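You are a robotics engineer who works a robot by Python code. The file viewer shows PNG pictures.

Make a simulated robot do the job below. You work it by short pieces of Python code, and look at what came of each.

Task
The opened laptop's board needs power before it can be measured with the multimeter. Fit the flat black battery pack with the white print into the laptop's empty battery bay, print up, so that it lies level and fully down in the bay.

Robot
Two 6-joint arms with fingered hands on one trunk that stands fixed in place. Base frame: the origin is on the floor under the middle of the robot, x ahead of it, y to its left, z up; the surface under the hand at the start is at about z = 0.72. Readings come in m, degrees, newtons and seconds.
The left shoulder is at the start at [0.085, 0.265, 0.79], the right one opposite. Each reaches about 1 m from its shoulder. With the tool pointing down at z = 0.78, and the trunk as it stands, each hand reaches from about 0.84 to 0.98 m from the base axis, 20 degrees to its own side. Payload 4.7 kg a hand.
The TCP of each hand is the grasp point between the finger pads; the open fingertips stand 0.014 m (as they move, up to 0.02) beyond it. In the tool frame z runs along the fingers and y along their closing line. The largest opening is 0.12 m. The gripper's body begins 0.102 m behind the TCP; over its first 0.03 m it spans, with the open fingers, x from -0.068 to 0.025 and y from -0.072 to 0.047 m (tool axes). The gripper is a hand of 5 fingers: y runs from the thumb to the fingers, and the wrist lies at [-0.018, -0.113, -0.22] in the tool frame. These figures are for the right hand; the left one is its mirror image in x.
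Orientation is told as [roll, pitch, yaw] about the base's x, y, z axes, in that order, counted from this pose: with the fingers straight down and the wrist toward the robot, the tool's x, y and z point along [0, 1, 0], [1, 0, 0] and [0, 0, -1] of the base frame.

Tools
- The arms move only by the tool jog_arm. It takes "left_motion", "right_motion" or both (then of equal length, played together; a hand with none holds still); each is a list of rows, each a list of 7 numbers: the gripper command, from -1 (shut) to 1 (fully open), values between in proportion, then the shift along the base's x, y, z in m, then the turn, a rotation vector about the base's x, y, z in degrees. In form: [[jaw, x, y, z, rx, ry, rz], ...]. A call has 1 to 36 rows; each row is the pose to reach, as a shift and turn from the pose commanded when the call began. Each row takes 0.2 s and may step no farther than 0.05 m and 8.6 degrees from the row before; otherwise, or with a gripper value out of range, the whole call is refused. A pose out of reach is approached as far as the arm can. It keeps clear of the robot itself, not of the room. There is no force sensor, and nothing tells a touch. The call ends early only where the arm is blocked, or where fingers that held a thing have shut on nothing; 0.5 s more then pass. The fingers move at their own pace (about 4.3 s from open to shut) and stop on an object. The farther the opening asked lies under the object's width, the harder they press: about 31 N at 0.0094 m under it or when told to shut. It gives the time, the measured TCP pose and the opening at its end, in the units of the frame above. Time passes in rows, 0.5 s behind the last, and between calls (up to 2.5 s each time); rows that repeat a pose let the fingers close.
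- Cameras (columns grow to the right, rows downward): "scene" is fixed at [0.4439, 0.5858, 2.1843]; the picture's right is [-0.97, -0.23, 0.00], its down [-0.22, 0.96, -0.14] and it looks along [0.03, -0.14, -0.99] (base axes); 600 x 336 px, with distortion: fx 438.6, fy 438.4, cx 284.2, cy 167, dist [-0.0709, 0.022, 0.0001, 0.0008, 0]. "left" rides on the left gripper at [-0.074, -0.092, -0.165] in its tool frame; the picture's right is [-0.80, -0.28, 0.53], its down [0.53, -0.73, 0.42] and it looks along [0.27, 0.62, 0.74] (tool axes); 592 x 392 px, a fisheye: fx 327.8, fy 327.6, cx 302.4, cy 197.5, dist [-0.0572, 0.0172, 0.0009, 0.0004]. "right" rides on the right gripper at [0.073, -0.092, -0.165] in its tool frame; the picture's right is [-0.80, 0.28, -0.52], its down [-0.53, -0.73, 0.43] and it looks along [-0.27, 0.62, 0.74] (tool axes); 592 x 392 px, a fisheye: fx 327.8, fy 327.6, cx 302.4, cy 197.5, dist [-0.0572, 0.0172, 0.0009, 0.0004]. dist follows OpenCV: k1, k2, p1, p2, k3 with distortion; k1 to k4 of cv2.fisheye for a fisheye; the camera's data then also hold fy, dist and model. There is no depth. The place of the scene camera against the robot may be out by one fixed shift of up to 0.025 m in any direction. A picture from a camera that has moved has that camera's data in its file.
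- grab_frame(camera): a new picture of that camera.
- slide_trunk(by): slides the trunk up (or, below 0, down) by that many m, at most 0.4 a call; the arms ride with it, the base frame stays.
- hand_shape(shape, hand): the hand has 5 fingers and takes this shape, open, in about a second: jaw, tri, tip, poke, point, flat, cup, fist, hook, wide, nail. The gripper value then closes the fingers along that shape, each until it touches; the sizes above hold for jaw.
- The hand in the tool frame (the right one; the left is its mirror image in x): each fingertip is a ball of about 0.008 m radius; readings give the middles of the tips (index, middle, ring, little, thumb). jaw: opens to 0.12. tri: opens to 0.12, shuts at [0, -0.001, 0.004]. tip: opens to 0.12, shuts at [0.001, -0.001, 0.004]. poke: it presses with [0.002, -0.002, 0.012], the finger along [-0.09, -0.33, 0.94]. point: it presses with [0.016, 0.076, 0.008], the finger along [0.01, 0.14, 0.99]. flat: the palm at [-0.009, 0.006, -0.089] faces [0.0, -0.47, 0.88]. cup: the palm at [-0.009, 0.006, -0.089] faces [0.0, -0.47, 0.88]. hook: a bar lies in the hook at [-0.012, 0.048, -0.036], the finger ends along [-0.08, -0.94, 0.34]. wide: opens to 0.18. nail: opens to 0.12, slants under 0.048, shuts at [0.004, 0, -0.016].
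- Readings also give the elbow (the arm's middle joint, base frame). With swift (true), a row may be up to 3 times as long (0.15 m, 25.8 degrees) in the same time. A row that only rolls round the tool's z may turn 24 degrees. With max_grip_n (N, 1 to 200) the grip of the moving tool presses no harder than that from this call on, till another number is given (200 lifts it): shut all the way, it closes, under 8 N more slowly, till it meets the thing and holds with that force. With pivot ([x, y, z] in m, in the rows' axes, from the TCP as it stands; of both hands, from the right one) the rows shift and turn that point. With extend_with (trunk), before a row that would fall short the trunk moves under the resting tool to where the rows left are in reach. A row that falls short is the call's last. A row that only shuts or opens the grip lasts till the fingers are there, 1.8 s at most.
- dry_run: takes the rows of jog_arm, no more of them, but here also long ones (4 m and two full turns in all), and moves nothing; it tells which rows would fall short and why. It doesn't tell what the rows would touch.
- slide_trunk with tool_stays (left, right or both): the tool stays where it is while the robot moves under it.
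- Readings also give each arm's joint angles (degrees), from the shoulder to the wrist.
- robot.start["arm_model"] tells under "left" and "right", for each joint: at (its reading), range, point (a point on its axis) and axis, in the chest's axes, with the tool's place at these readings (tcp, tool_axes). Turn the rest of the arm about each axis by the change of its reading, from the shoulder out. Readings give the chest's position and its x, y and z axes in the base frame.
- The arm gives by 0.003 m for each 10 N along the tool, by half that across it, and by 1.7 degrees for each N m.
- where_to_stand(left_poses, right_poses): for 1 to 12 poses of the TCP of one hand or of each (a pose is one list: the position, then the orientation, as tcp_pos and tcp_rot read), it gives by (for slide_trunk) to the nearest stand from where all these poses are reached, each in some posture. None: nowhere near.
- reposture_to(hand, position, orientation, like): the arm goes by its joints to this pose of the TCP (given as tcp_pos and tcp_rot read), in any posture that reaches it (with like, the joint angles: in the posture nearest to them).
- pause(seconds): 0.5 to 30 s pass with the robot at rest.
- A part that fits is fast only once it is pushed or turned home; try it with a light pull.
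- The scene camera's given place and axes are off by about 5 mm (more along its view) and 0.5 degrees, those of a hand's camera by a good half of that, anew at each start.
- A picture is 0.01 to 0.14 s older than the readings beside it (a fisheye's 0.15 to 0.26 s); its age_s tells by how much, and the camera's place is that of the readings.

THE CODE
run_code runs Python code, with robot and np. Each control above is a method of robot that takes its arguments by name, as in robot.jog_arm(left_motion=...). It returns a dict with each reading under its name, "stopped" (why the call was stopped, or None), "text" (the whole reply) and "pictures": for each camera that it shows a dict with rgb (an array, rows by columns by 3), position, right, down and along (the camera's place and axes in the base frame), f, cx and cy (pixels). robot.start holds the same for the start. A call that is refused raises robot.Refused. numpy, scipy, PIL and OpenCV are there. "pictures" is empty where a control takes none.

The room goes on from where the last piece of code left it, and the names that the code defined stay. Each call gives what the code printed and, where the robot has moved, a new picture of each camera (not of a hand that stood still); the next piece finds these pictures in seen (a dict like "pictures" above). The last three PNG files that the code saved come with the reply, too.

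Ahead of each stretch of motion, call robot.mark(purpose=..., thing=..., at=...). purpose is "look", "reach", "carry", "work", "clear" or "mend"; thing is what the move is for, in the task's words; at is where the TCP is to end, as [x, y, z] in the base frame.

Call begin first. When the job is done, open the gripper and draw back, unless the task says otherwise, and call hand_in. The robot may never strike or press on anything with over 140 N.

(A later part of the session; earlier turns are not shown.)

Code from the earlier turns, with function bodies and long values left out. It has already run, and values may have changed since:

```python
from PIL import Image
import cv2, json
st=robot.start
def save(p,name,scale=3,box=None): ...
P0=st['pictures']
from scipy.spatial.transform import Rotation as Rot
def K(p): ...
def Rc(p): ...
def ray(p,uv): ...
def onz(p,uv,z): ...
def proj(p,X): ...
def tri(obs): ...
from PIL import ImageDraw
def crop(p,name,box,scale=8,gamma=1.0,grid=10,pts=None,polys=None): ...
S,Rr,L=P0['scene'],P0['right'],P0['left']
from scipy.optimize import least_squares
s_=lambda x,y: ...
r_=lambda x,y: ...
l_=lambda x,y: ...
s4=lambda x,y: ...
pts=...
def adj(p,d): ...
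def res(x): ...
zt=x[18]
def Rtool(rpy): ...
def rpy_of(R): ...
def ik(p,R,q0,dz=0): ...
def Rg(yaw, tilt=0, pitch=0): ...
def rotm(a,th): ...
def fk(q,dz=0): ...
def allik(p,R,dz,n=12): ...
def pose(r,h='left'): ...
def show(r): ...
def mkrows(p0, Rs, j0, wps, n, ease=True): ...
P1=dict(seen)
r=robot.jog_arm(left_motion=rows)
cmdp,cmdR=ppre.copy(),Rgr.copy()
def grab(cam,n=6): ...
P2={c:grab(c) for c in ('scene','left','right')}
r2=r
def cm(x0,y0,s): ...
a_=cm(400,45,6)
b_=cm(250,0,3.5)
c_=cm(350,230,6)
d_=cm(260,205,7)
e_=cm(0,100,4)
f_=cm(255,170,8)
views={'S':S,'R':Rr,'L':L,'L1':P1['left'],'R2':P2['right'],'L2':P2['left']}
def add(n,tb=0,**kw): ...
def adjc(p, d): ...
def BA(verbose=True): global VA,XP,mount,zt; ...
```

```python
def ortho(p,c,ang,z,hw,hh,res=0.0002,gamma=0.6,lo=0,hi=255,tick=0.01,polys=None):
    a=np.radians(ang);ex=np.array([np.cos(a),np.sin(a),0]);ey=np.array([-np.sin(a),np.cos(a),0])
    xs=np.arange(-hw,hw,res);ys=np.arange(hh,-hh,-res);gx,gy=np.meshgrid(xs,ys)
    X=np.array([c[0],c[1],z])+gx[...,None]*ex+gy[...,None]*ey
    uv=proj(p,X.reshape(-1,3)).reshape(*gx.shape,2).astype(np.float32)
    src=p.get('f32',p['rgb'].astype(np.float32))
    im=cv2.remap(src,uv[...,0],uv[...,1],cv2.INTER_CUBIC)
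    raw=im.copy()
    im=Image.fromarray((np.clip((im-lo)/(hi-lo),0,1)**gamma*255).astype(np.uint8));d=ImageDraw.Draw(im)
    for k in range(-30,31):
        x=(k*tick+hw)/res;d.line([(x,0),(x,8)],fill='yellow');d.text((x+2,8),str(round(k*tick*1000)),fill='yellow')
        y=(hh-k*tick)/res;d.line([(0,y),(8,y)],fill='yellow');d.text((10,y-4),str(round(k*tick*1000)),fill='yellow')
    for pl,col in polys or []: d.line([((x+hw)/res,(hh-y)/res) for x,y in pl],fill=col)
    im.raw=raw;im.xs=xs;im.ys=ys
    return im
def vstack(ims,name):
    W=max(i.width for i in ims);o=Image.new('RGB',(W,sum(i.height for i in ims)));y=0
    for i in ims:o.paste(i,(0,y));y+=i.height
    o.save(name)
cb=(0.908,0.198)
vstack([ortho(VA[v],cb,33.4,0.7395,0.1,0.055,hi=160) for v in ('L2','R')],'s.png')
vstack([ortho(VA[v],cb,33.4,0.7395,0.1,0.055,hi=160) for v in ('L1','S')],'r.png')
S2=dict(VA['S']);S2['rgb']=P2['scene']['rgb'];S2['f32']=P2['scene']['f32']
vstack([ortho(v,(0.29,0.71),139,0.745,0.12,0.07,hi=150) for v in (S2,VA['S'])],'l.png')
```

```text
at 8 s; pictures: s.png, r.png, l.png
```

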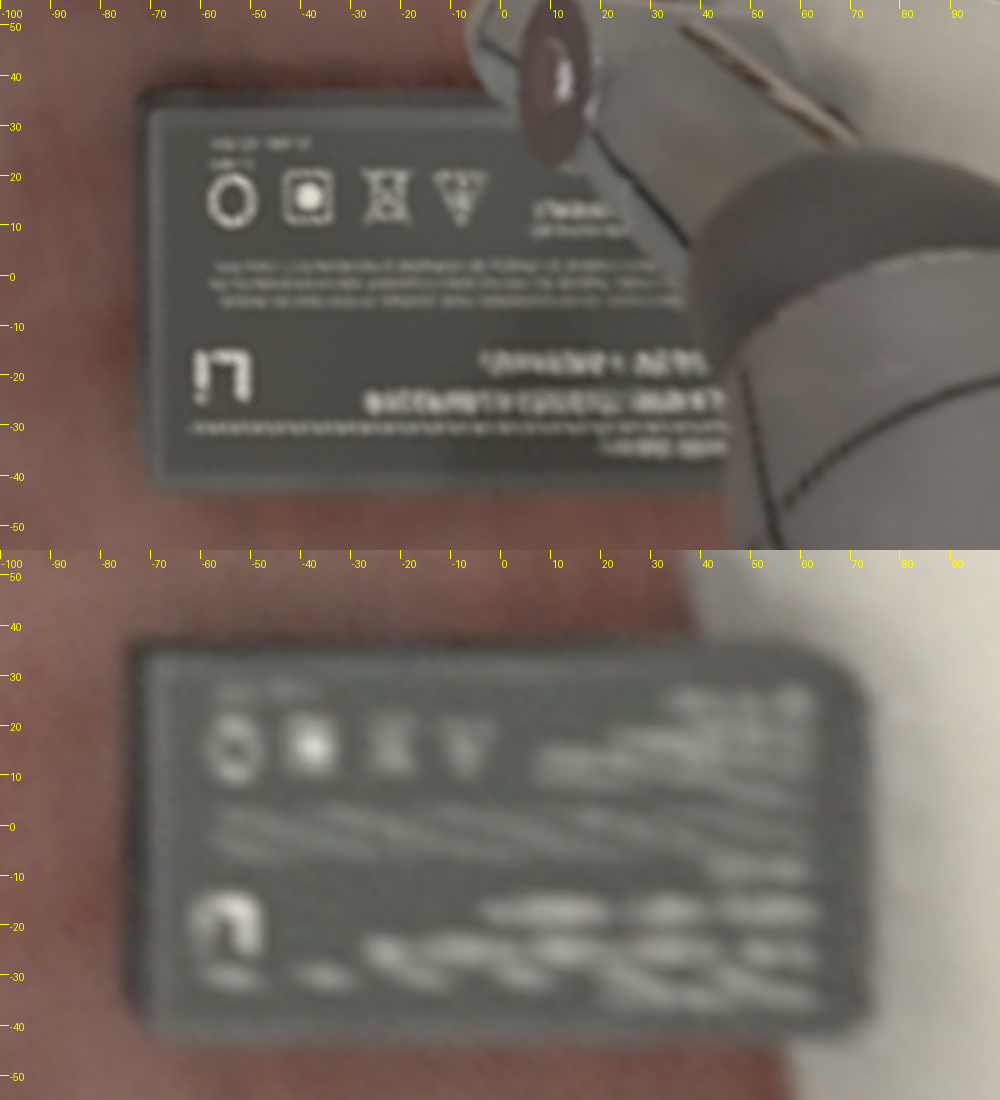

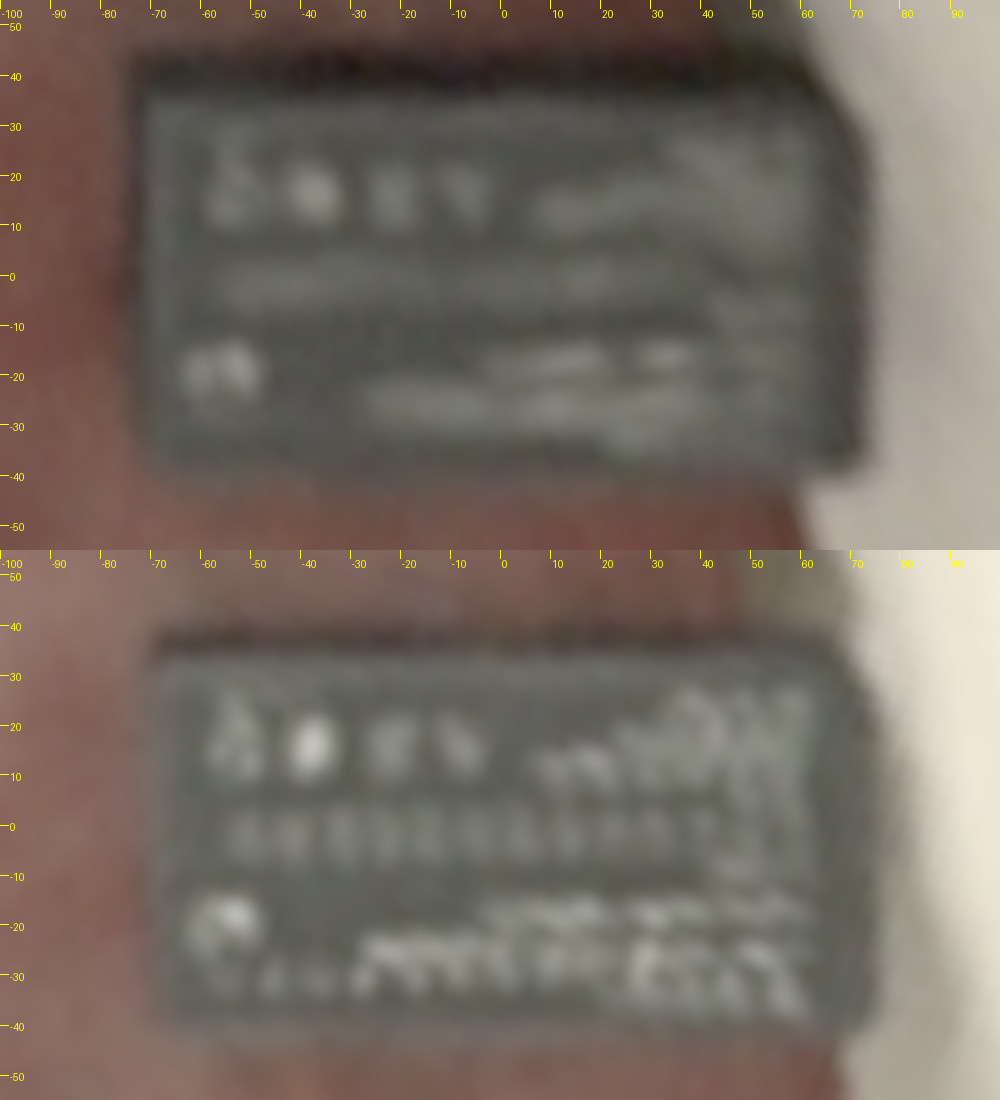

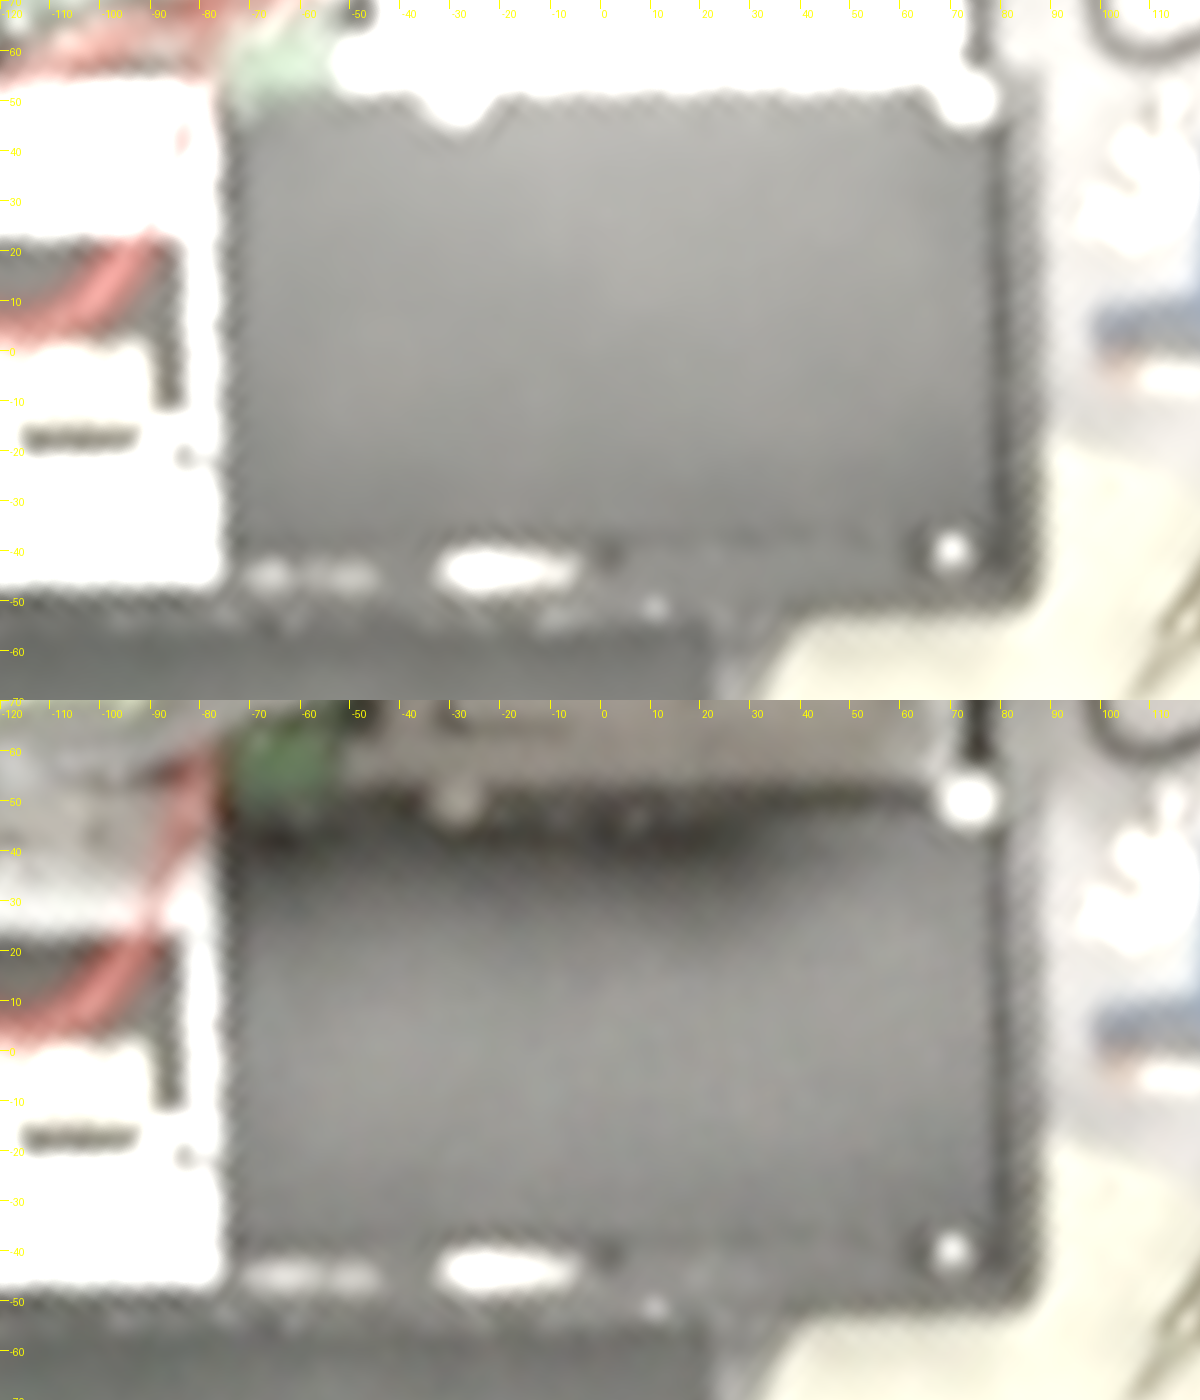

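```python
ang=33.5; u=np.array([np.cos(np.radians(ang)),np.sin(np.radians(ang)),0])
C=np.array([0.9116,0.1952,0.7378])
pg=C-0.012*u; Rgr=Rg(ang-90,4.5)
rows=mkrows(cmdp,cmdR,0.7,[(pg+[0,0,0.03]-0.002*u,Rgr,0.65),(pg,Rgr,0.62)],7)
d=robot.dry_run(left_motion=rows)['text'];print(d)
q,e=ik(pg,Rgr,r['left_joint angles'],0.281);print(q,e,fk(q,0.281)[2][5])
if d.startswith('every row'):
    robot.mark(purpose='reach',thing='battery pack',at=[float(a) for a in pg])
    r=robot.jog_arm(left_motion=rows); show(r)
    cmdp,cmdR=pg.copy(),Rgr.copy(); print(cmdp)
    P3={c:grab(c) for c in ('left',)}; r3=r
    crop(P3['left'],'l.png',(220,130,460,392),5,0.55)
```

```text
max step 0.0176 0.3
every row is in reach
left fingertips at the last pose, as now bent (base frame): [[0.928, 0.133, 0.735], [0.945, 0.144, 0.736], [0.961, 0.154, 0.742], [0.975, 0.164, 0.762], [0.867, 0.238, 0.736]]
[ 76.3677  15.9439   0.       9.7983  48.2769 -63.5721 -66.5103] 1.6976460791889252 [0.8367 0.2832 0.9587]
stopped None t 10.6
left_tcp_pos [0.9044, 0.1879, 0.7371]
left_tcp_rot [4.4, -0.1, -56.7]
left_finger_gap 0.0955
left_fingertips [[-0.0064, 0.0567, 0.0038], [0.0129, 0.0583, 0.0049], [0.0317, 0.0574, -0.0002], [0.0511, 0.0593, -0.0184], [-0.0005, -0.0584, 0.0027]]
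left_joint angles [74.0, 16.0, 0.0, 16.4, 47.1, -66.6, -63.5]
left_elbow [0.5118, 0.2778, 0.994]
chest position [0.0056, 0.002, 1.0648]
[0.9016 0.1886 0.7378]
at 11 s; pictures: scene, left, l.png
```

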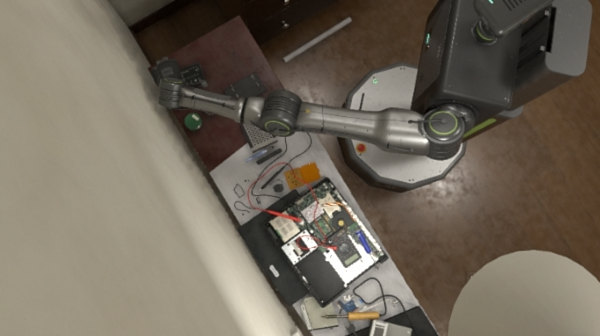

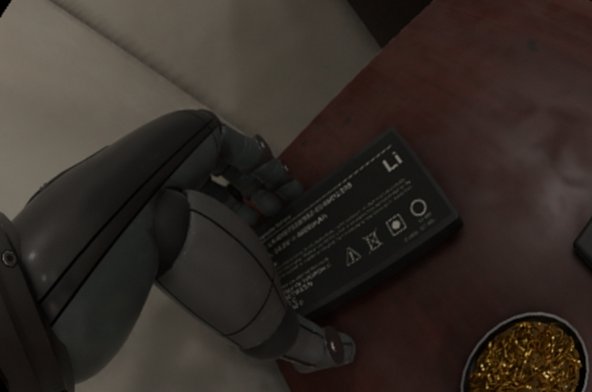

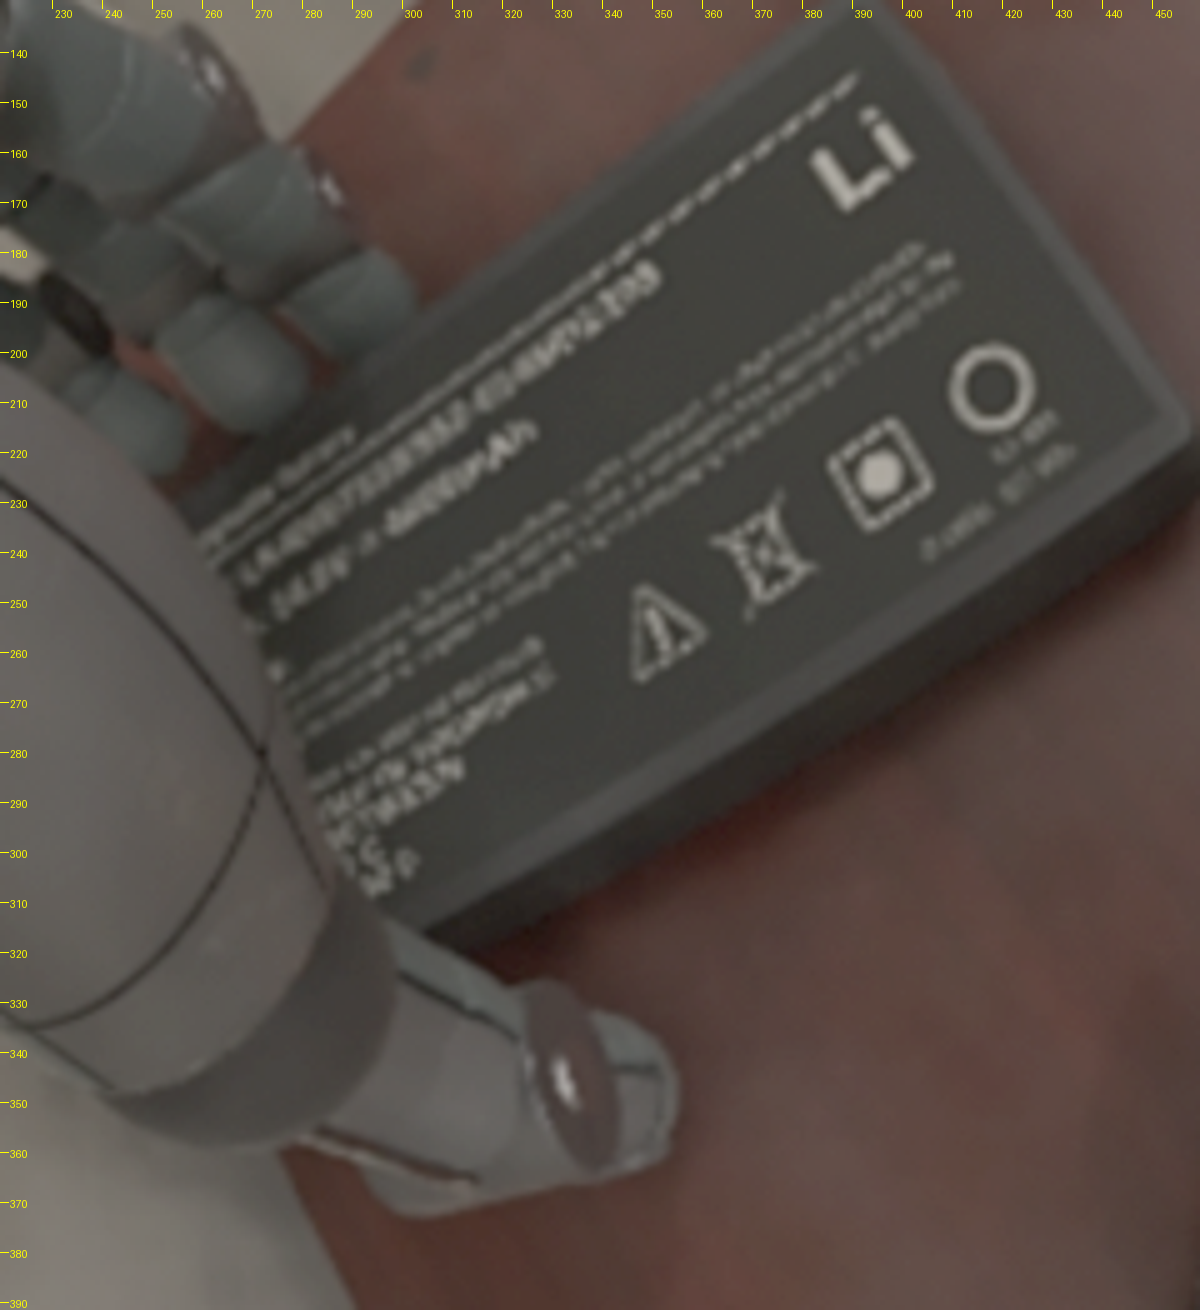

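```python
g_=cm(220,130,5)
views['L3']=P3['left']
add('dot',L3=g_(879,476)); add('ring',L3=g_(992,387)); add('spot4',L3=g_(421,64))
add('idot',L3=g_(870,117),L2=d_(828,260)); add('Lc',L3=g_(848,199),L2=d_(796,353)); add('tri',L3=g_(661,637),L2=d_(597,765)); add('bin',L3=g_(764,556),L2=d_(696,705))
add('Ah',L3=g_(530,430),L2=d_(480,545)); add('n9',L3=g_(647,275),L2=d_(596,403))
add('spot2',L3=(532.5,46))
BA(False)
for n in ('dot','ring','idot','Lc','tri','bin','Ah','n9','spot4','spot2'): print(n,XP[n],{v:(proj(VA[v],XP[n])[0]-uv).round(1) for v,uv in pts[n][1].items()})
print(VA['L3']['position']-adjc(views['L3'],mount['L'])['position'])
zb=np.mean([XP[n][2] for n in ('dot','ring')]);print(zb)
vstack([ortho(VA[v],C,ang,zb,0.1,0.06,hi=160) for v in ('L3','L2')],'s.png')
pp,RR=pose(r3); tips=np.array(r3['left_fingertips'])@RR.T+pp; print(tips)
crop(P3['left'],'l.png',(220,115,480,392),5,0.55,pts=proj(adjc(views['L3'],mount['L']),tips))
```

```text
[[ 0.0104  0.0071 -0.0027 -0.0015 -0.0003 -0.0007]
 [ 0.003  -0.0013  0.0005  0.0003  0.0108 -0.003 ]
 [ 0.0012  0.0055 -0.001   0.0042  0.0005  0.0038]] zt 0.7212398390744643 0.002673786547573634 cost 383.26543510796637 159
dot [0.8444 0.1898 0.7813] {'S': array([ 3.6, -1.6]), 'R': array([-0.2, -1.1]), 'L1': array([ 2.2, -6.1]), 'L2': array([ 0.3, -0.9]), 'R2': array([-1.9,  2.1]), 'L3': array([-0.3,  0.6])}
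ring [0.8332 0.1829 0.7838] {'L2': array([ 0.5, -0.6]), 'R': array([-0.5, -2.5]), 'L1': array([ 1.5, -6.8]), 'L3': array([-0.1,  0.3])}
idot [0.8467 0.1538 0.784 ] {'L3': array([0.2, 0. ]), 'L2': array([-0.2, -0.1])}
Lc [0.8479 0.1634 0.7856] {'L3': array([-0., -0.]), 'L2': array([0., 0.])}
tri [0.8639 0.2047 0.7825] {'L3': array([-0.3, -0. ]), 'L2': array([0.4, 0.1])}
bin [0.853  0.1978 0.7851] {'L3': array([-0.1, -0. ]), 'L2': array([0.2, 0. ])}
Ah [0.8818 0.1838 0.7831] {'L3': array([0., 0.]), 'L2': array([-0., -0.])}
n9 [0.8695 0.1687 0.785 ] {'L3': array([-0.1, -0. ]), 'L2': array([0.2, 0. ])}
spot4 [0.9443 0.084  0.7203] {'L2': array([-3.,  2.]), 'R': array([ 0.1, -0.5]), 'L3': array([18.3, -6.2])}
spot2 [0.7472 0.0294 0.7204] {'R': array([ 0. , -0.5]), 'S': array([ 0. , -0.2]), 'L1': array([-0. ,  0.5]), 'L2': array([-2.1,  0.3]), 'R2': array([0.2, 0.2]), 'L3': array([ 2.8, -0.6])}
[0.011  0.0136 0.0163]
0.7825493986784613
[[0.9304 0.1372 0.7329]
 [0.9475 0.1464 0.7333]
 [0.9623 0.1573 0.7398]
 [0.9783 0.1656 0.7595]
 [0.8721 0.2365 0.7343]]
at 11 s; pictures: s.png, l.png
```

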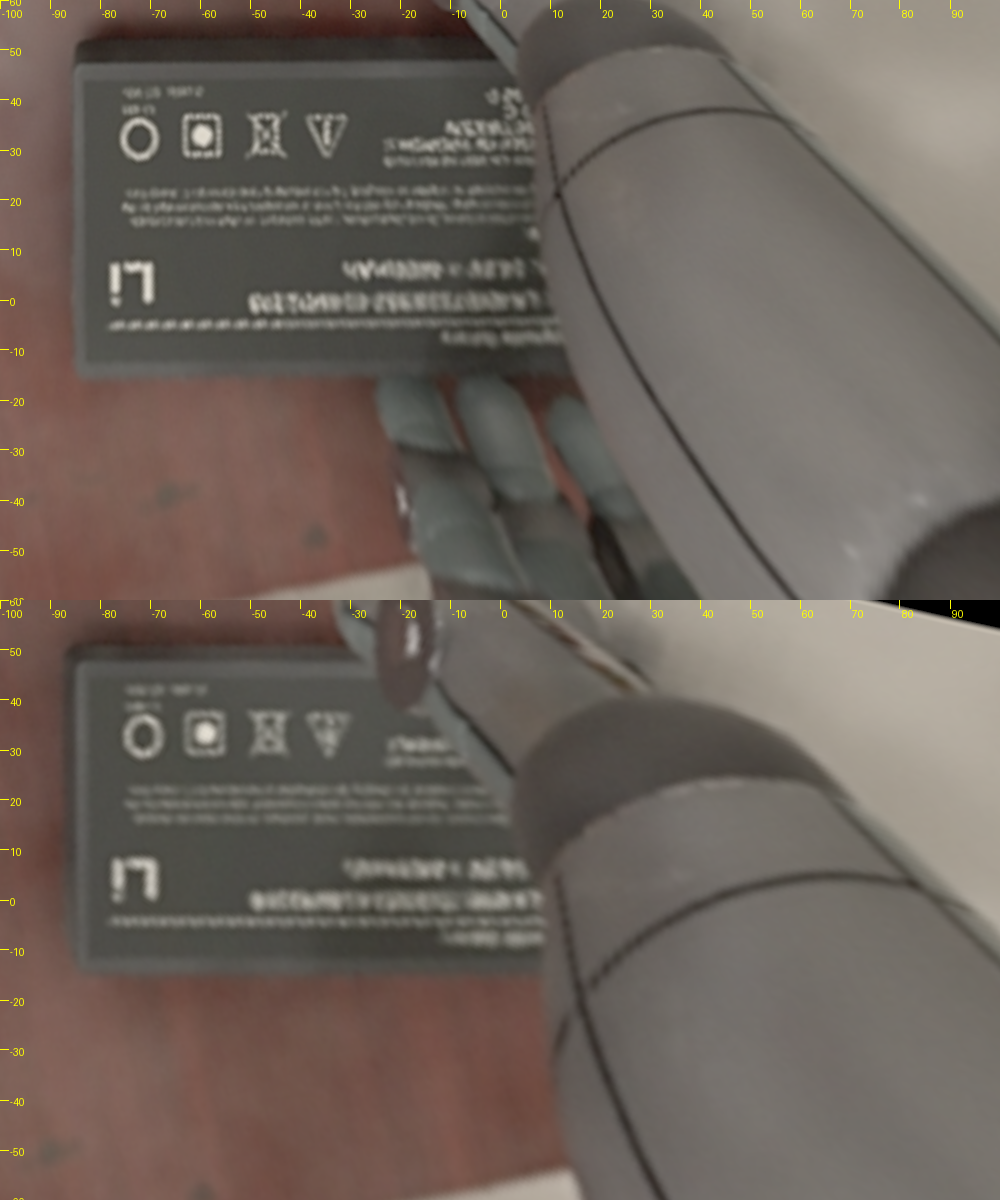

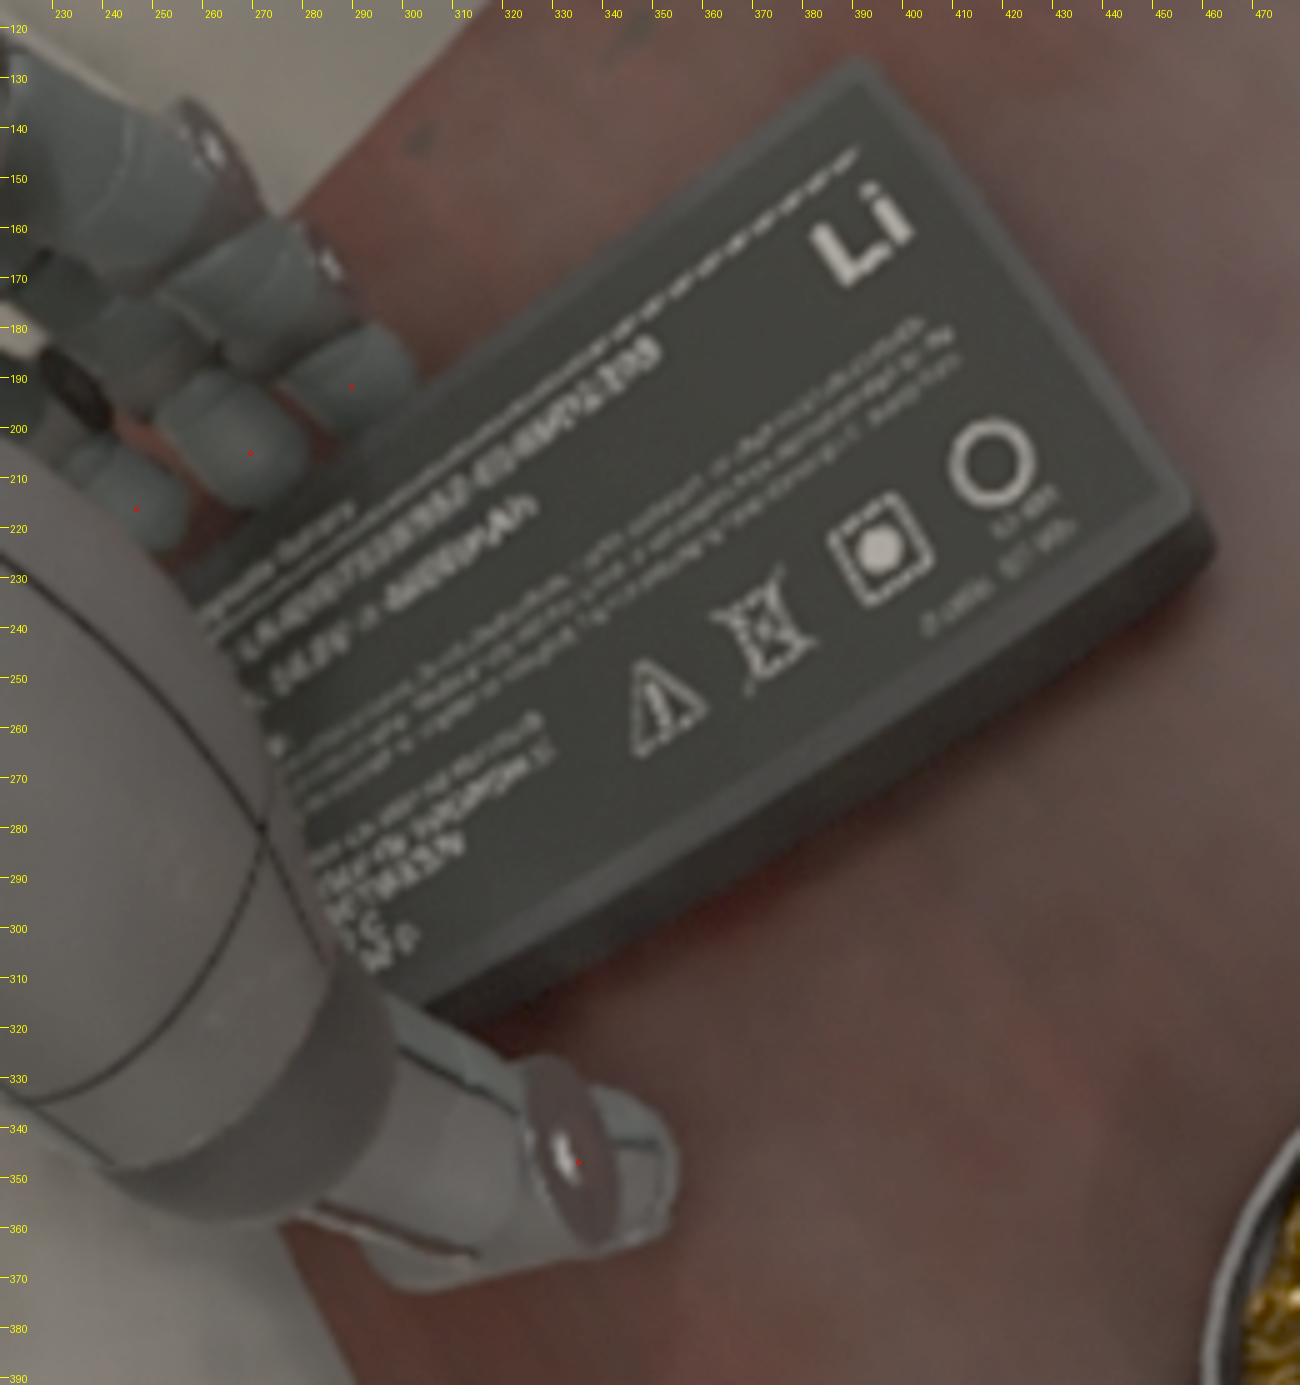

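```python
mL=np.array([-0.0001,0.0026,-0.0006,-0.0025,-0.0017,0.0046])
A2,A3=adjc(views['L2'],mL),adjc(views['L3'],mL)
for n,z in (('dot',.7395),('ring',.7395),('idot',.7395),('Ah',.7395),('spot4',.722),('spot2',.722)):
    print(n,onz(A2,pts[n][1]['L2'],z),onz(A3,pts[n][1]['L3'],z),tri([(A2,pts[n][1]['L2']),(A3,pts[n][1]['L3'])]))
for v,rr in (('L2',r2),('L3',r3),('L',st)):
    pp,RR=pose(rr);print(v,(views[v]['position']-pp)@RR,views[v]['position'])
print(seen['left']['position'])
```

```text
dot [[0.8673 0.1899 0.7395]] [[0.8464 0.1652 0.7395]] (array([0.8071, 0.2006, 0.8495]), [array([15.1,  4.7]), array([-37.8, -11.5])])
ring [[0.855  0.1808 0.7395]] [[0.8339 0.1558 0.7395]] (array([0.8042, 0.1953, 0.8438]), [array([12.3,  4.7]), array([-29.3, -10.7])])
idot [[0.8713 0.1444 0.7395]] [[0.851  0.1201 0.7395]] (array([0.8226, 0.1684, 0.8207]), [array([13.6,  3. ]), array([-24.5,  -5. ])])
Ah [[0.9144 0.1817 0.7395]] [[0.8934 0.1577 0.7395]] (array([0.8431, 0.1911, 0.8265]), [array([19.3,  0.1]), array([-35.1,  -0.5])])
spot4 [[0.9425 0.0862 0.722 ]] [[0.9399 0.0855 0.722 ]] (array([0.9414, 0.0857, 0.7219]), [array([ 1.1, -0.5]), array([-1.3,  0.6])])
spot2 [[0.7474 0.0334 0.722 ]] [[0.7453 0.0332 0.722 ]] (array([0.7467, 0.0364, 0.7255]), [array([0.9, 0.4]), array([-1.1, -0.4])])
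L2 [-0.074  -0.0934 -0.1644] [0.7528 0.2072 0.9791]
L3 [-0.0756 -0.0915 -0.1655] [0.7804 0.2162 0.8962]
L [-0.0722 -0.0931 -0.1647] [0.3785 0.4612 1.065 ]
[0.7804 0.2162 0.8962]
at 11 s; pictures: none, as the robot has not moved
```

```python
P3.update({c:grab(c) for c in ('scene','right')}); l3b=grab('left')
print(np.abs(l3b['f32']-P3['left']['f32']).mean())
def hcat(files,name):
    ims=[Image.open(f).copy() for f in files];o=Image.new('RGB',(sum(i.width for i in ims),max(i.height for i in ims)));x=0
    for i in ims:o.paste(i,(x,0));x+=i.width
    o.save(name)
crop(P0['scene'],'a.png',(135,40,275,180),5,0.65);crop(P3['scene'],'b.png',(135,40,275,180),5,0.65);hcat(['a.png','b.png'],'s0.png')
crop(P2['right'],'a.png',(60,150,260,370),3.5,0.65);crop(P3['right'],'b.png',(60,150,260,370),3.5,0.65);hcat(['a.png','b.png'],'r.png')
Image.open('s0.png').save('s.png')
vstack([ortho(v,C,ang,0.7395,0.12,0.065,hi=160) for v in (A3,A2)],'l.png')
```

```text
1.2746044
at 11 s; pictures: r.png, s.png, l.png
```

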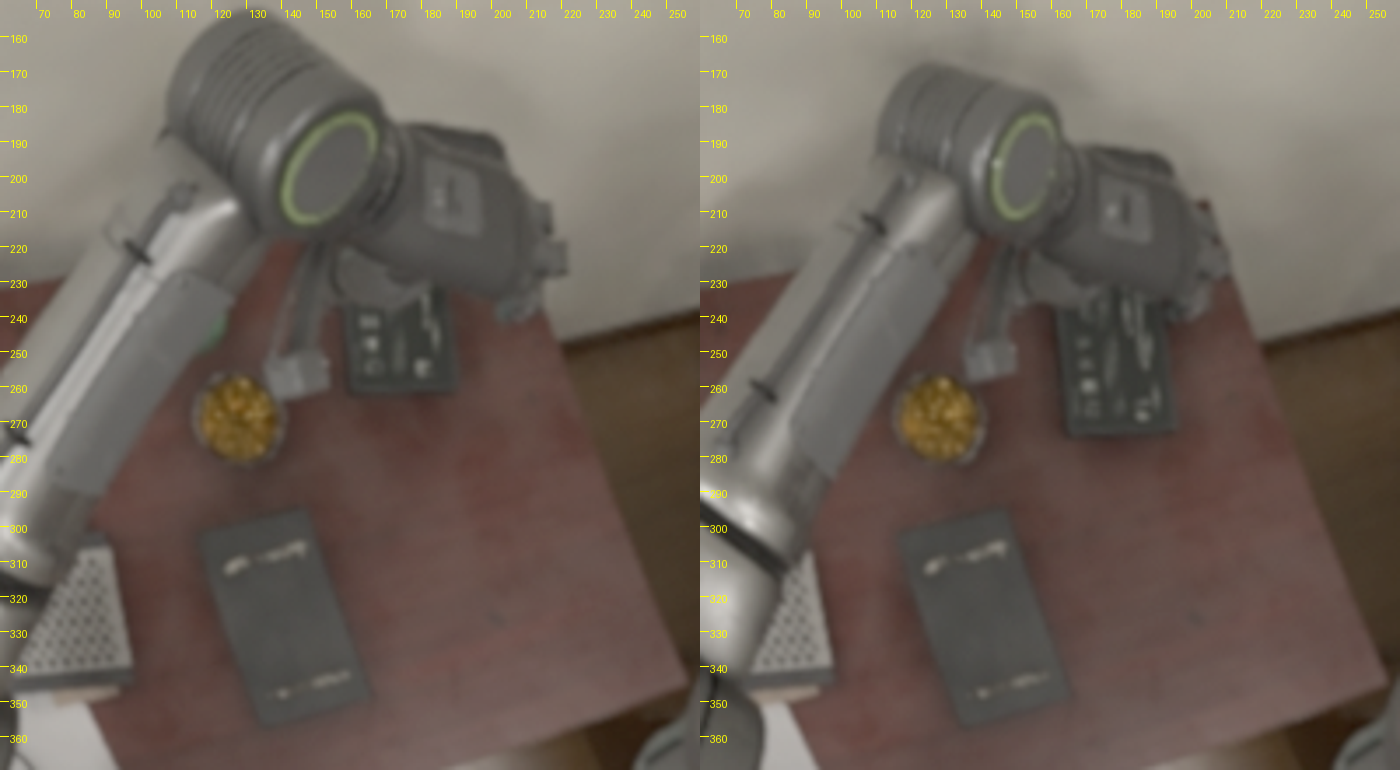

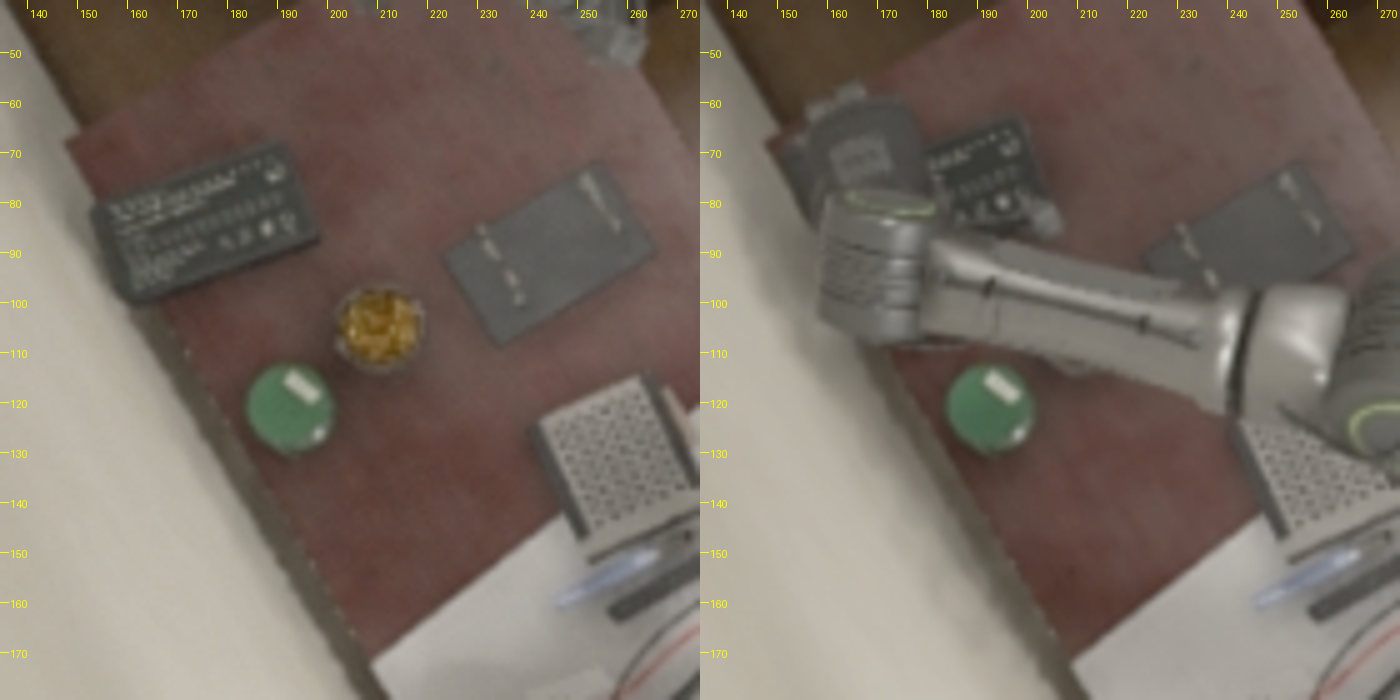

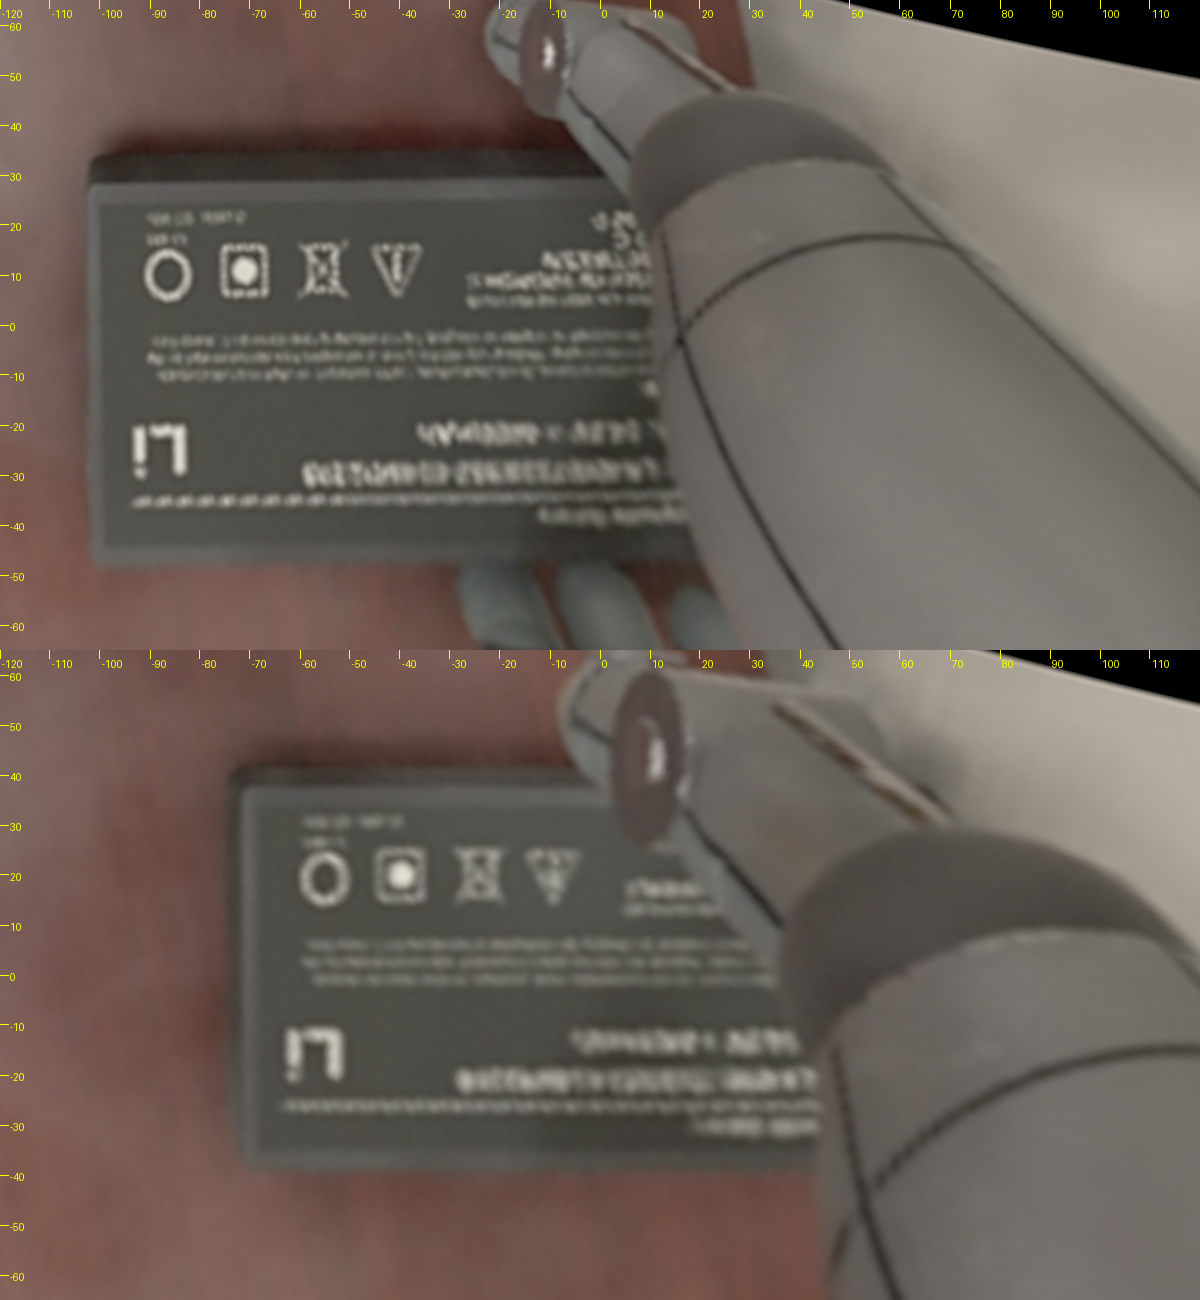

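```python
for n in ('dot','ring'): pts[n][1].pop('L3')
feat3={n:pts[n][1]['L3'] for n in ('idot','Lc','tri','bin','Ah','n9')}; feat3.update(dot=g_(879,476),ring=g_(992,387))
for n in ('idot','Lc','tri','bin','Ah','n9'): pts.pop(n)
ey=np.array([-u[1],u[0],0])
pg2=cmdp-0.023*u-0.007*ey+[0,0,-0.0003]; Rg2=Rg(34.1-90,1.0)
rows=mkrows(cmdp,cmdR,0.62,[(pg2,Rg2,0.58)],4)
rows.append([-1]+rows[-1][1:])
robot.mark(purpose='reach',thing='battery pack',at=[float(a) for a in pg2])
r=robot.jog_arm(left_motion=rows,max_grip_n=20); show(r)
cmdp,cmdR=pg2.copy(),Rg2.copy(); print(cmdp)
P4={'left':grab('left')}; r4=r
crop(P4['left'],'l.png',(220,115,480,392),5,0.55)
```

```text
max step 0.006 0.9
stopped None t 13.5
left_tcp_pos [0.8886, 0.1686, 0.738]
left_tcp_rot [0.9, 0.0, -56.1]
left_finger_gap 0.0712
left_fingertips [[-0.0067, 0.0447, 0.0054], [0.0126, 0.045, 0.0052], [0.0335, 0.0448, -0.0003], [0.0501, 0.0413, -0.0144], [-0.0006, -0.0451, 0.0042]]
left_joint angles [70.8, 15.2, 0.0, 24.5, 46.4, -71.6, -57.0]
left_elbow [0.5054, 0.2791, 0.9687]
chest position [0.0056, 0.0021, 1.0648]
[0.8863 0.17   0.7375]
at 13 s; pictures: scene, left, l.png
```

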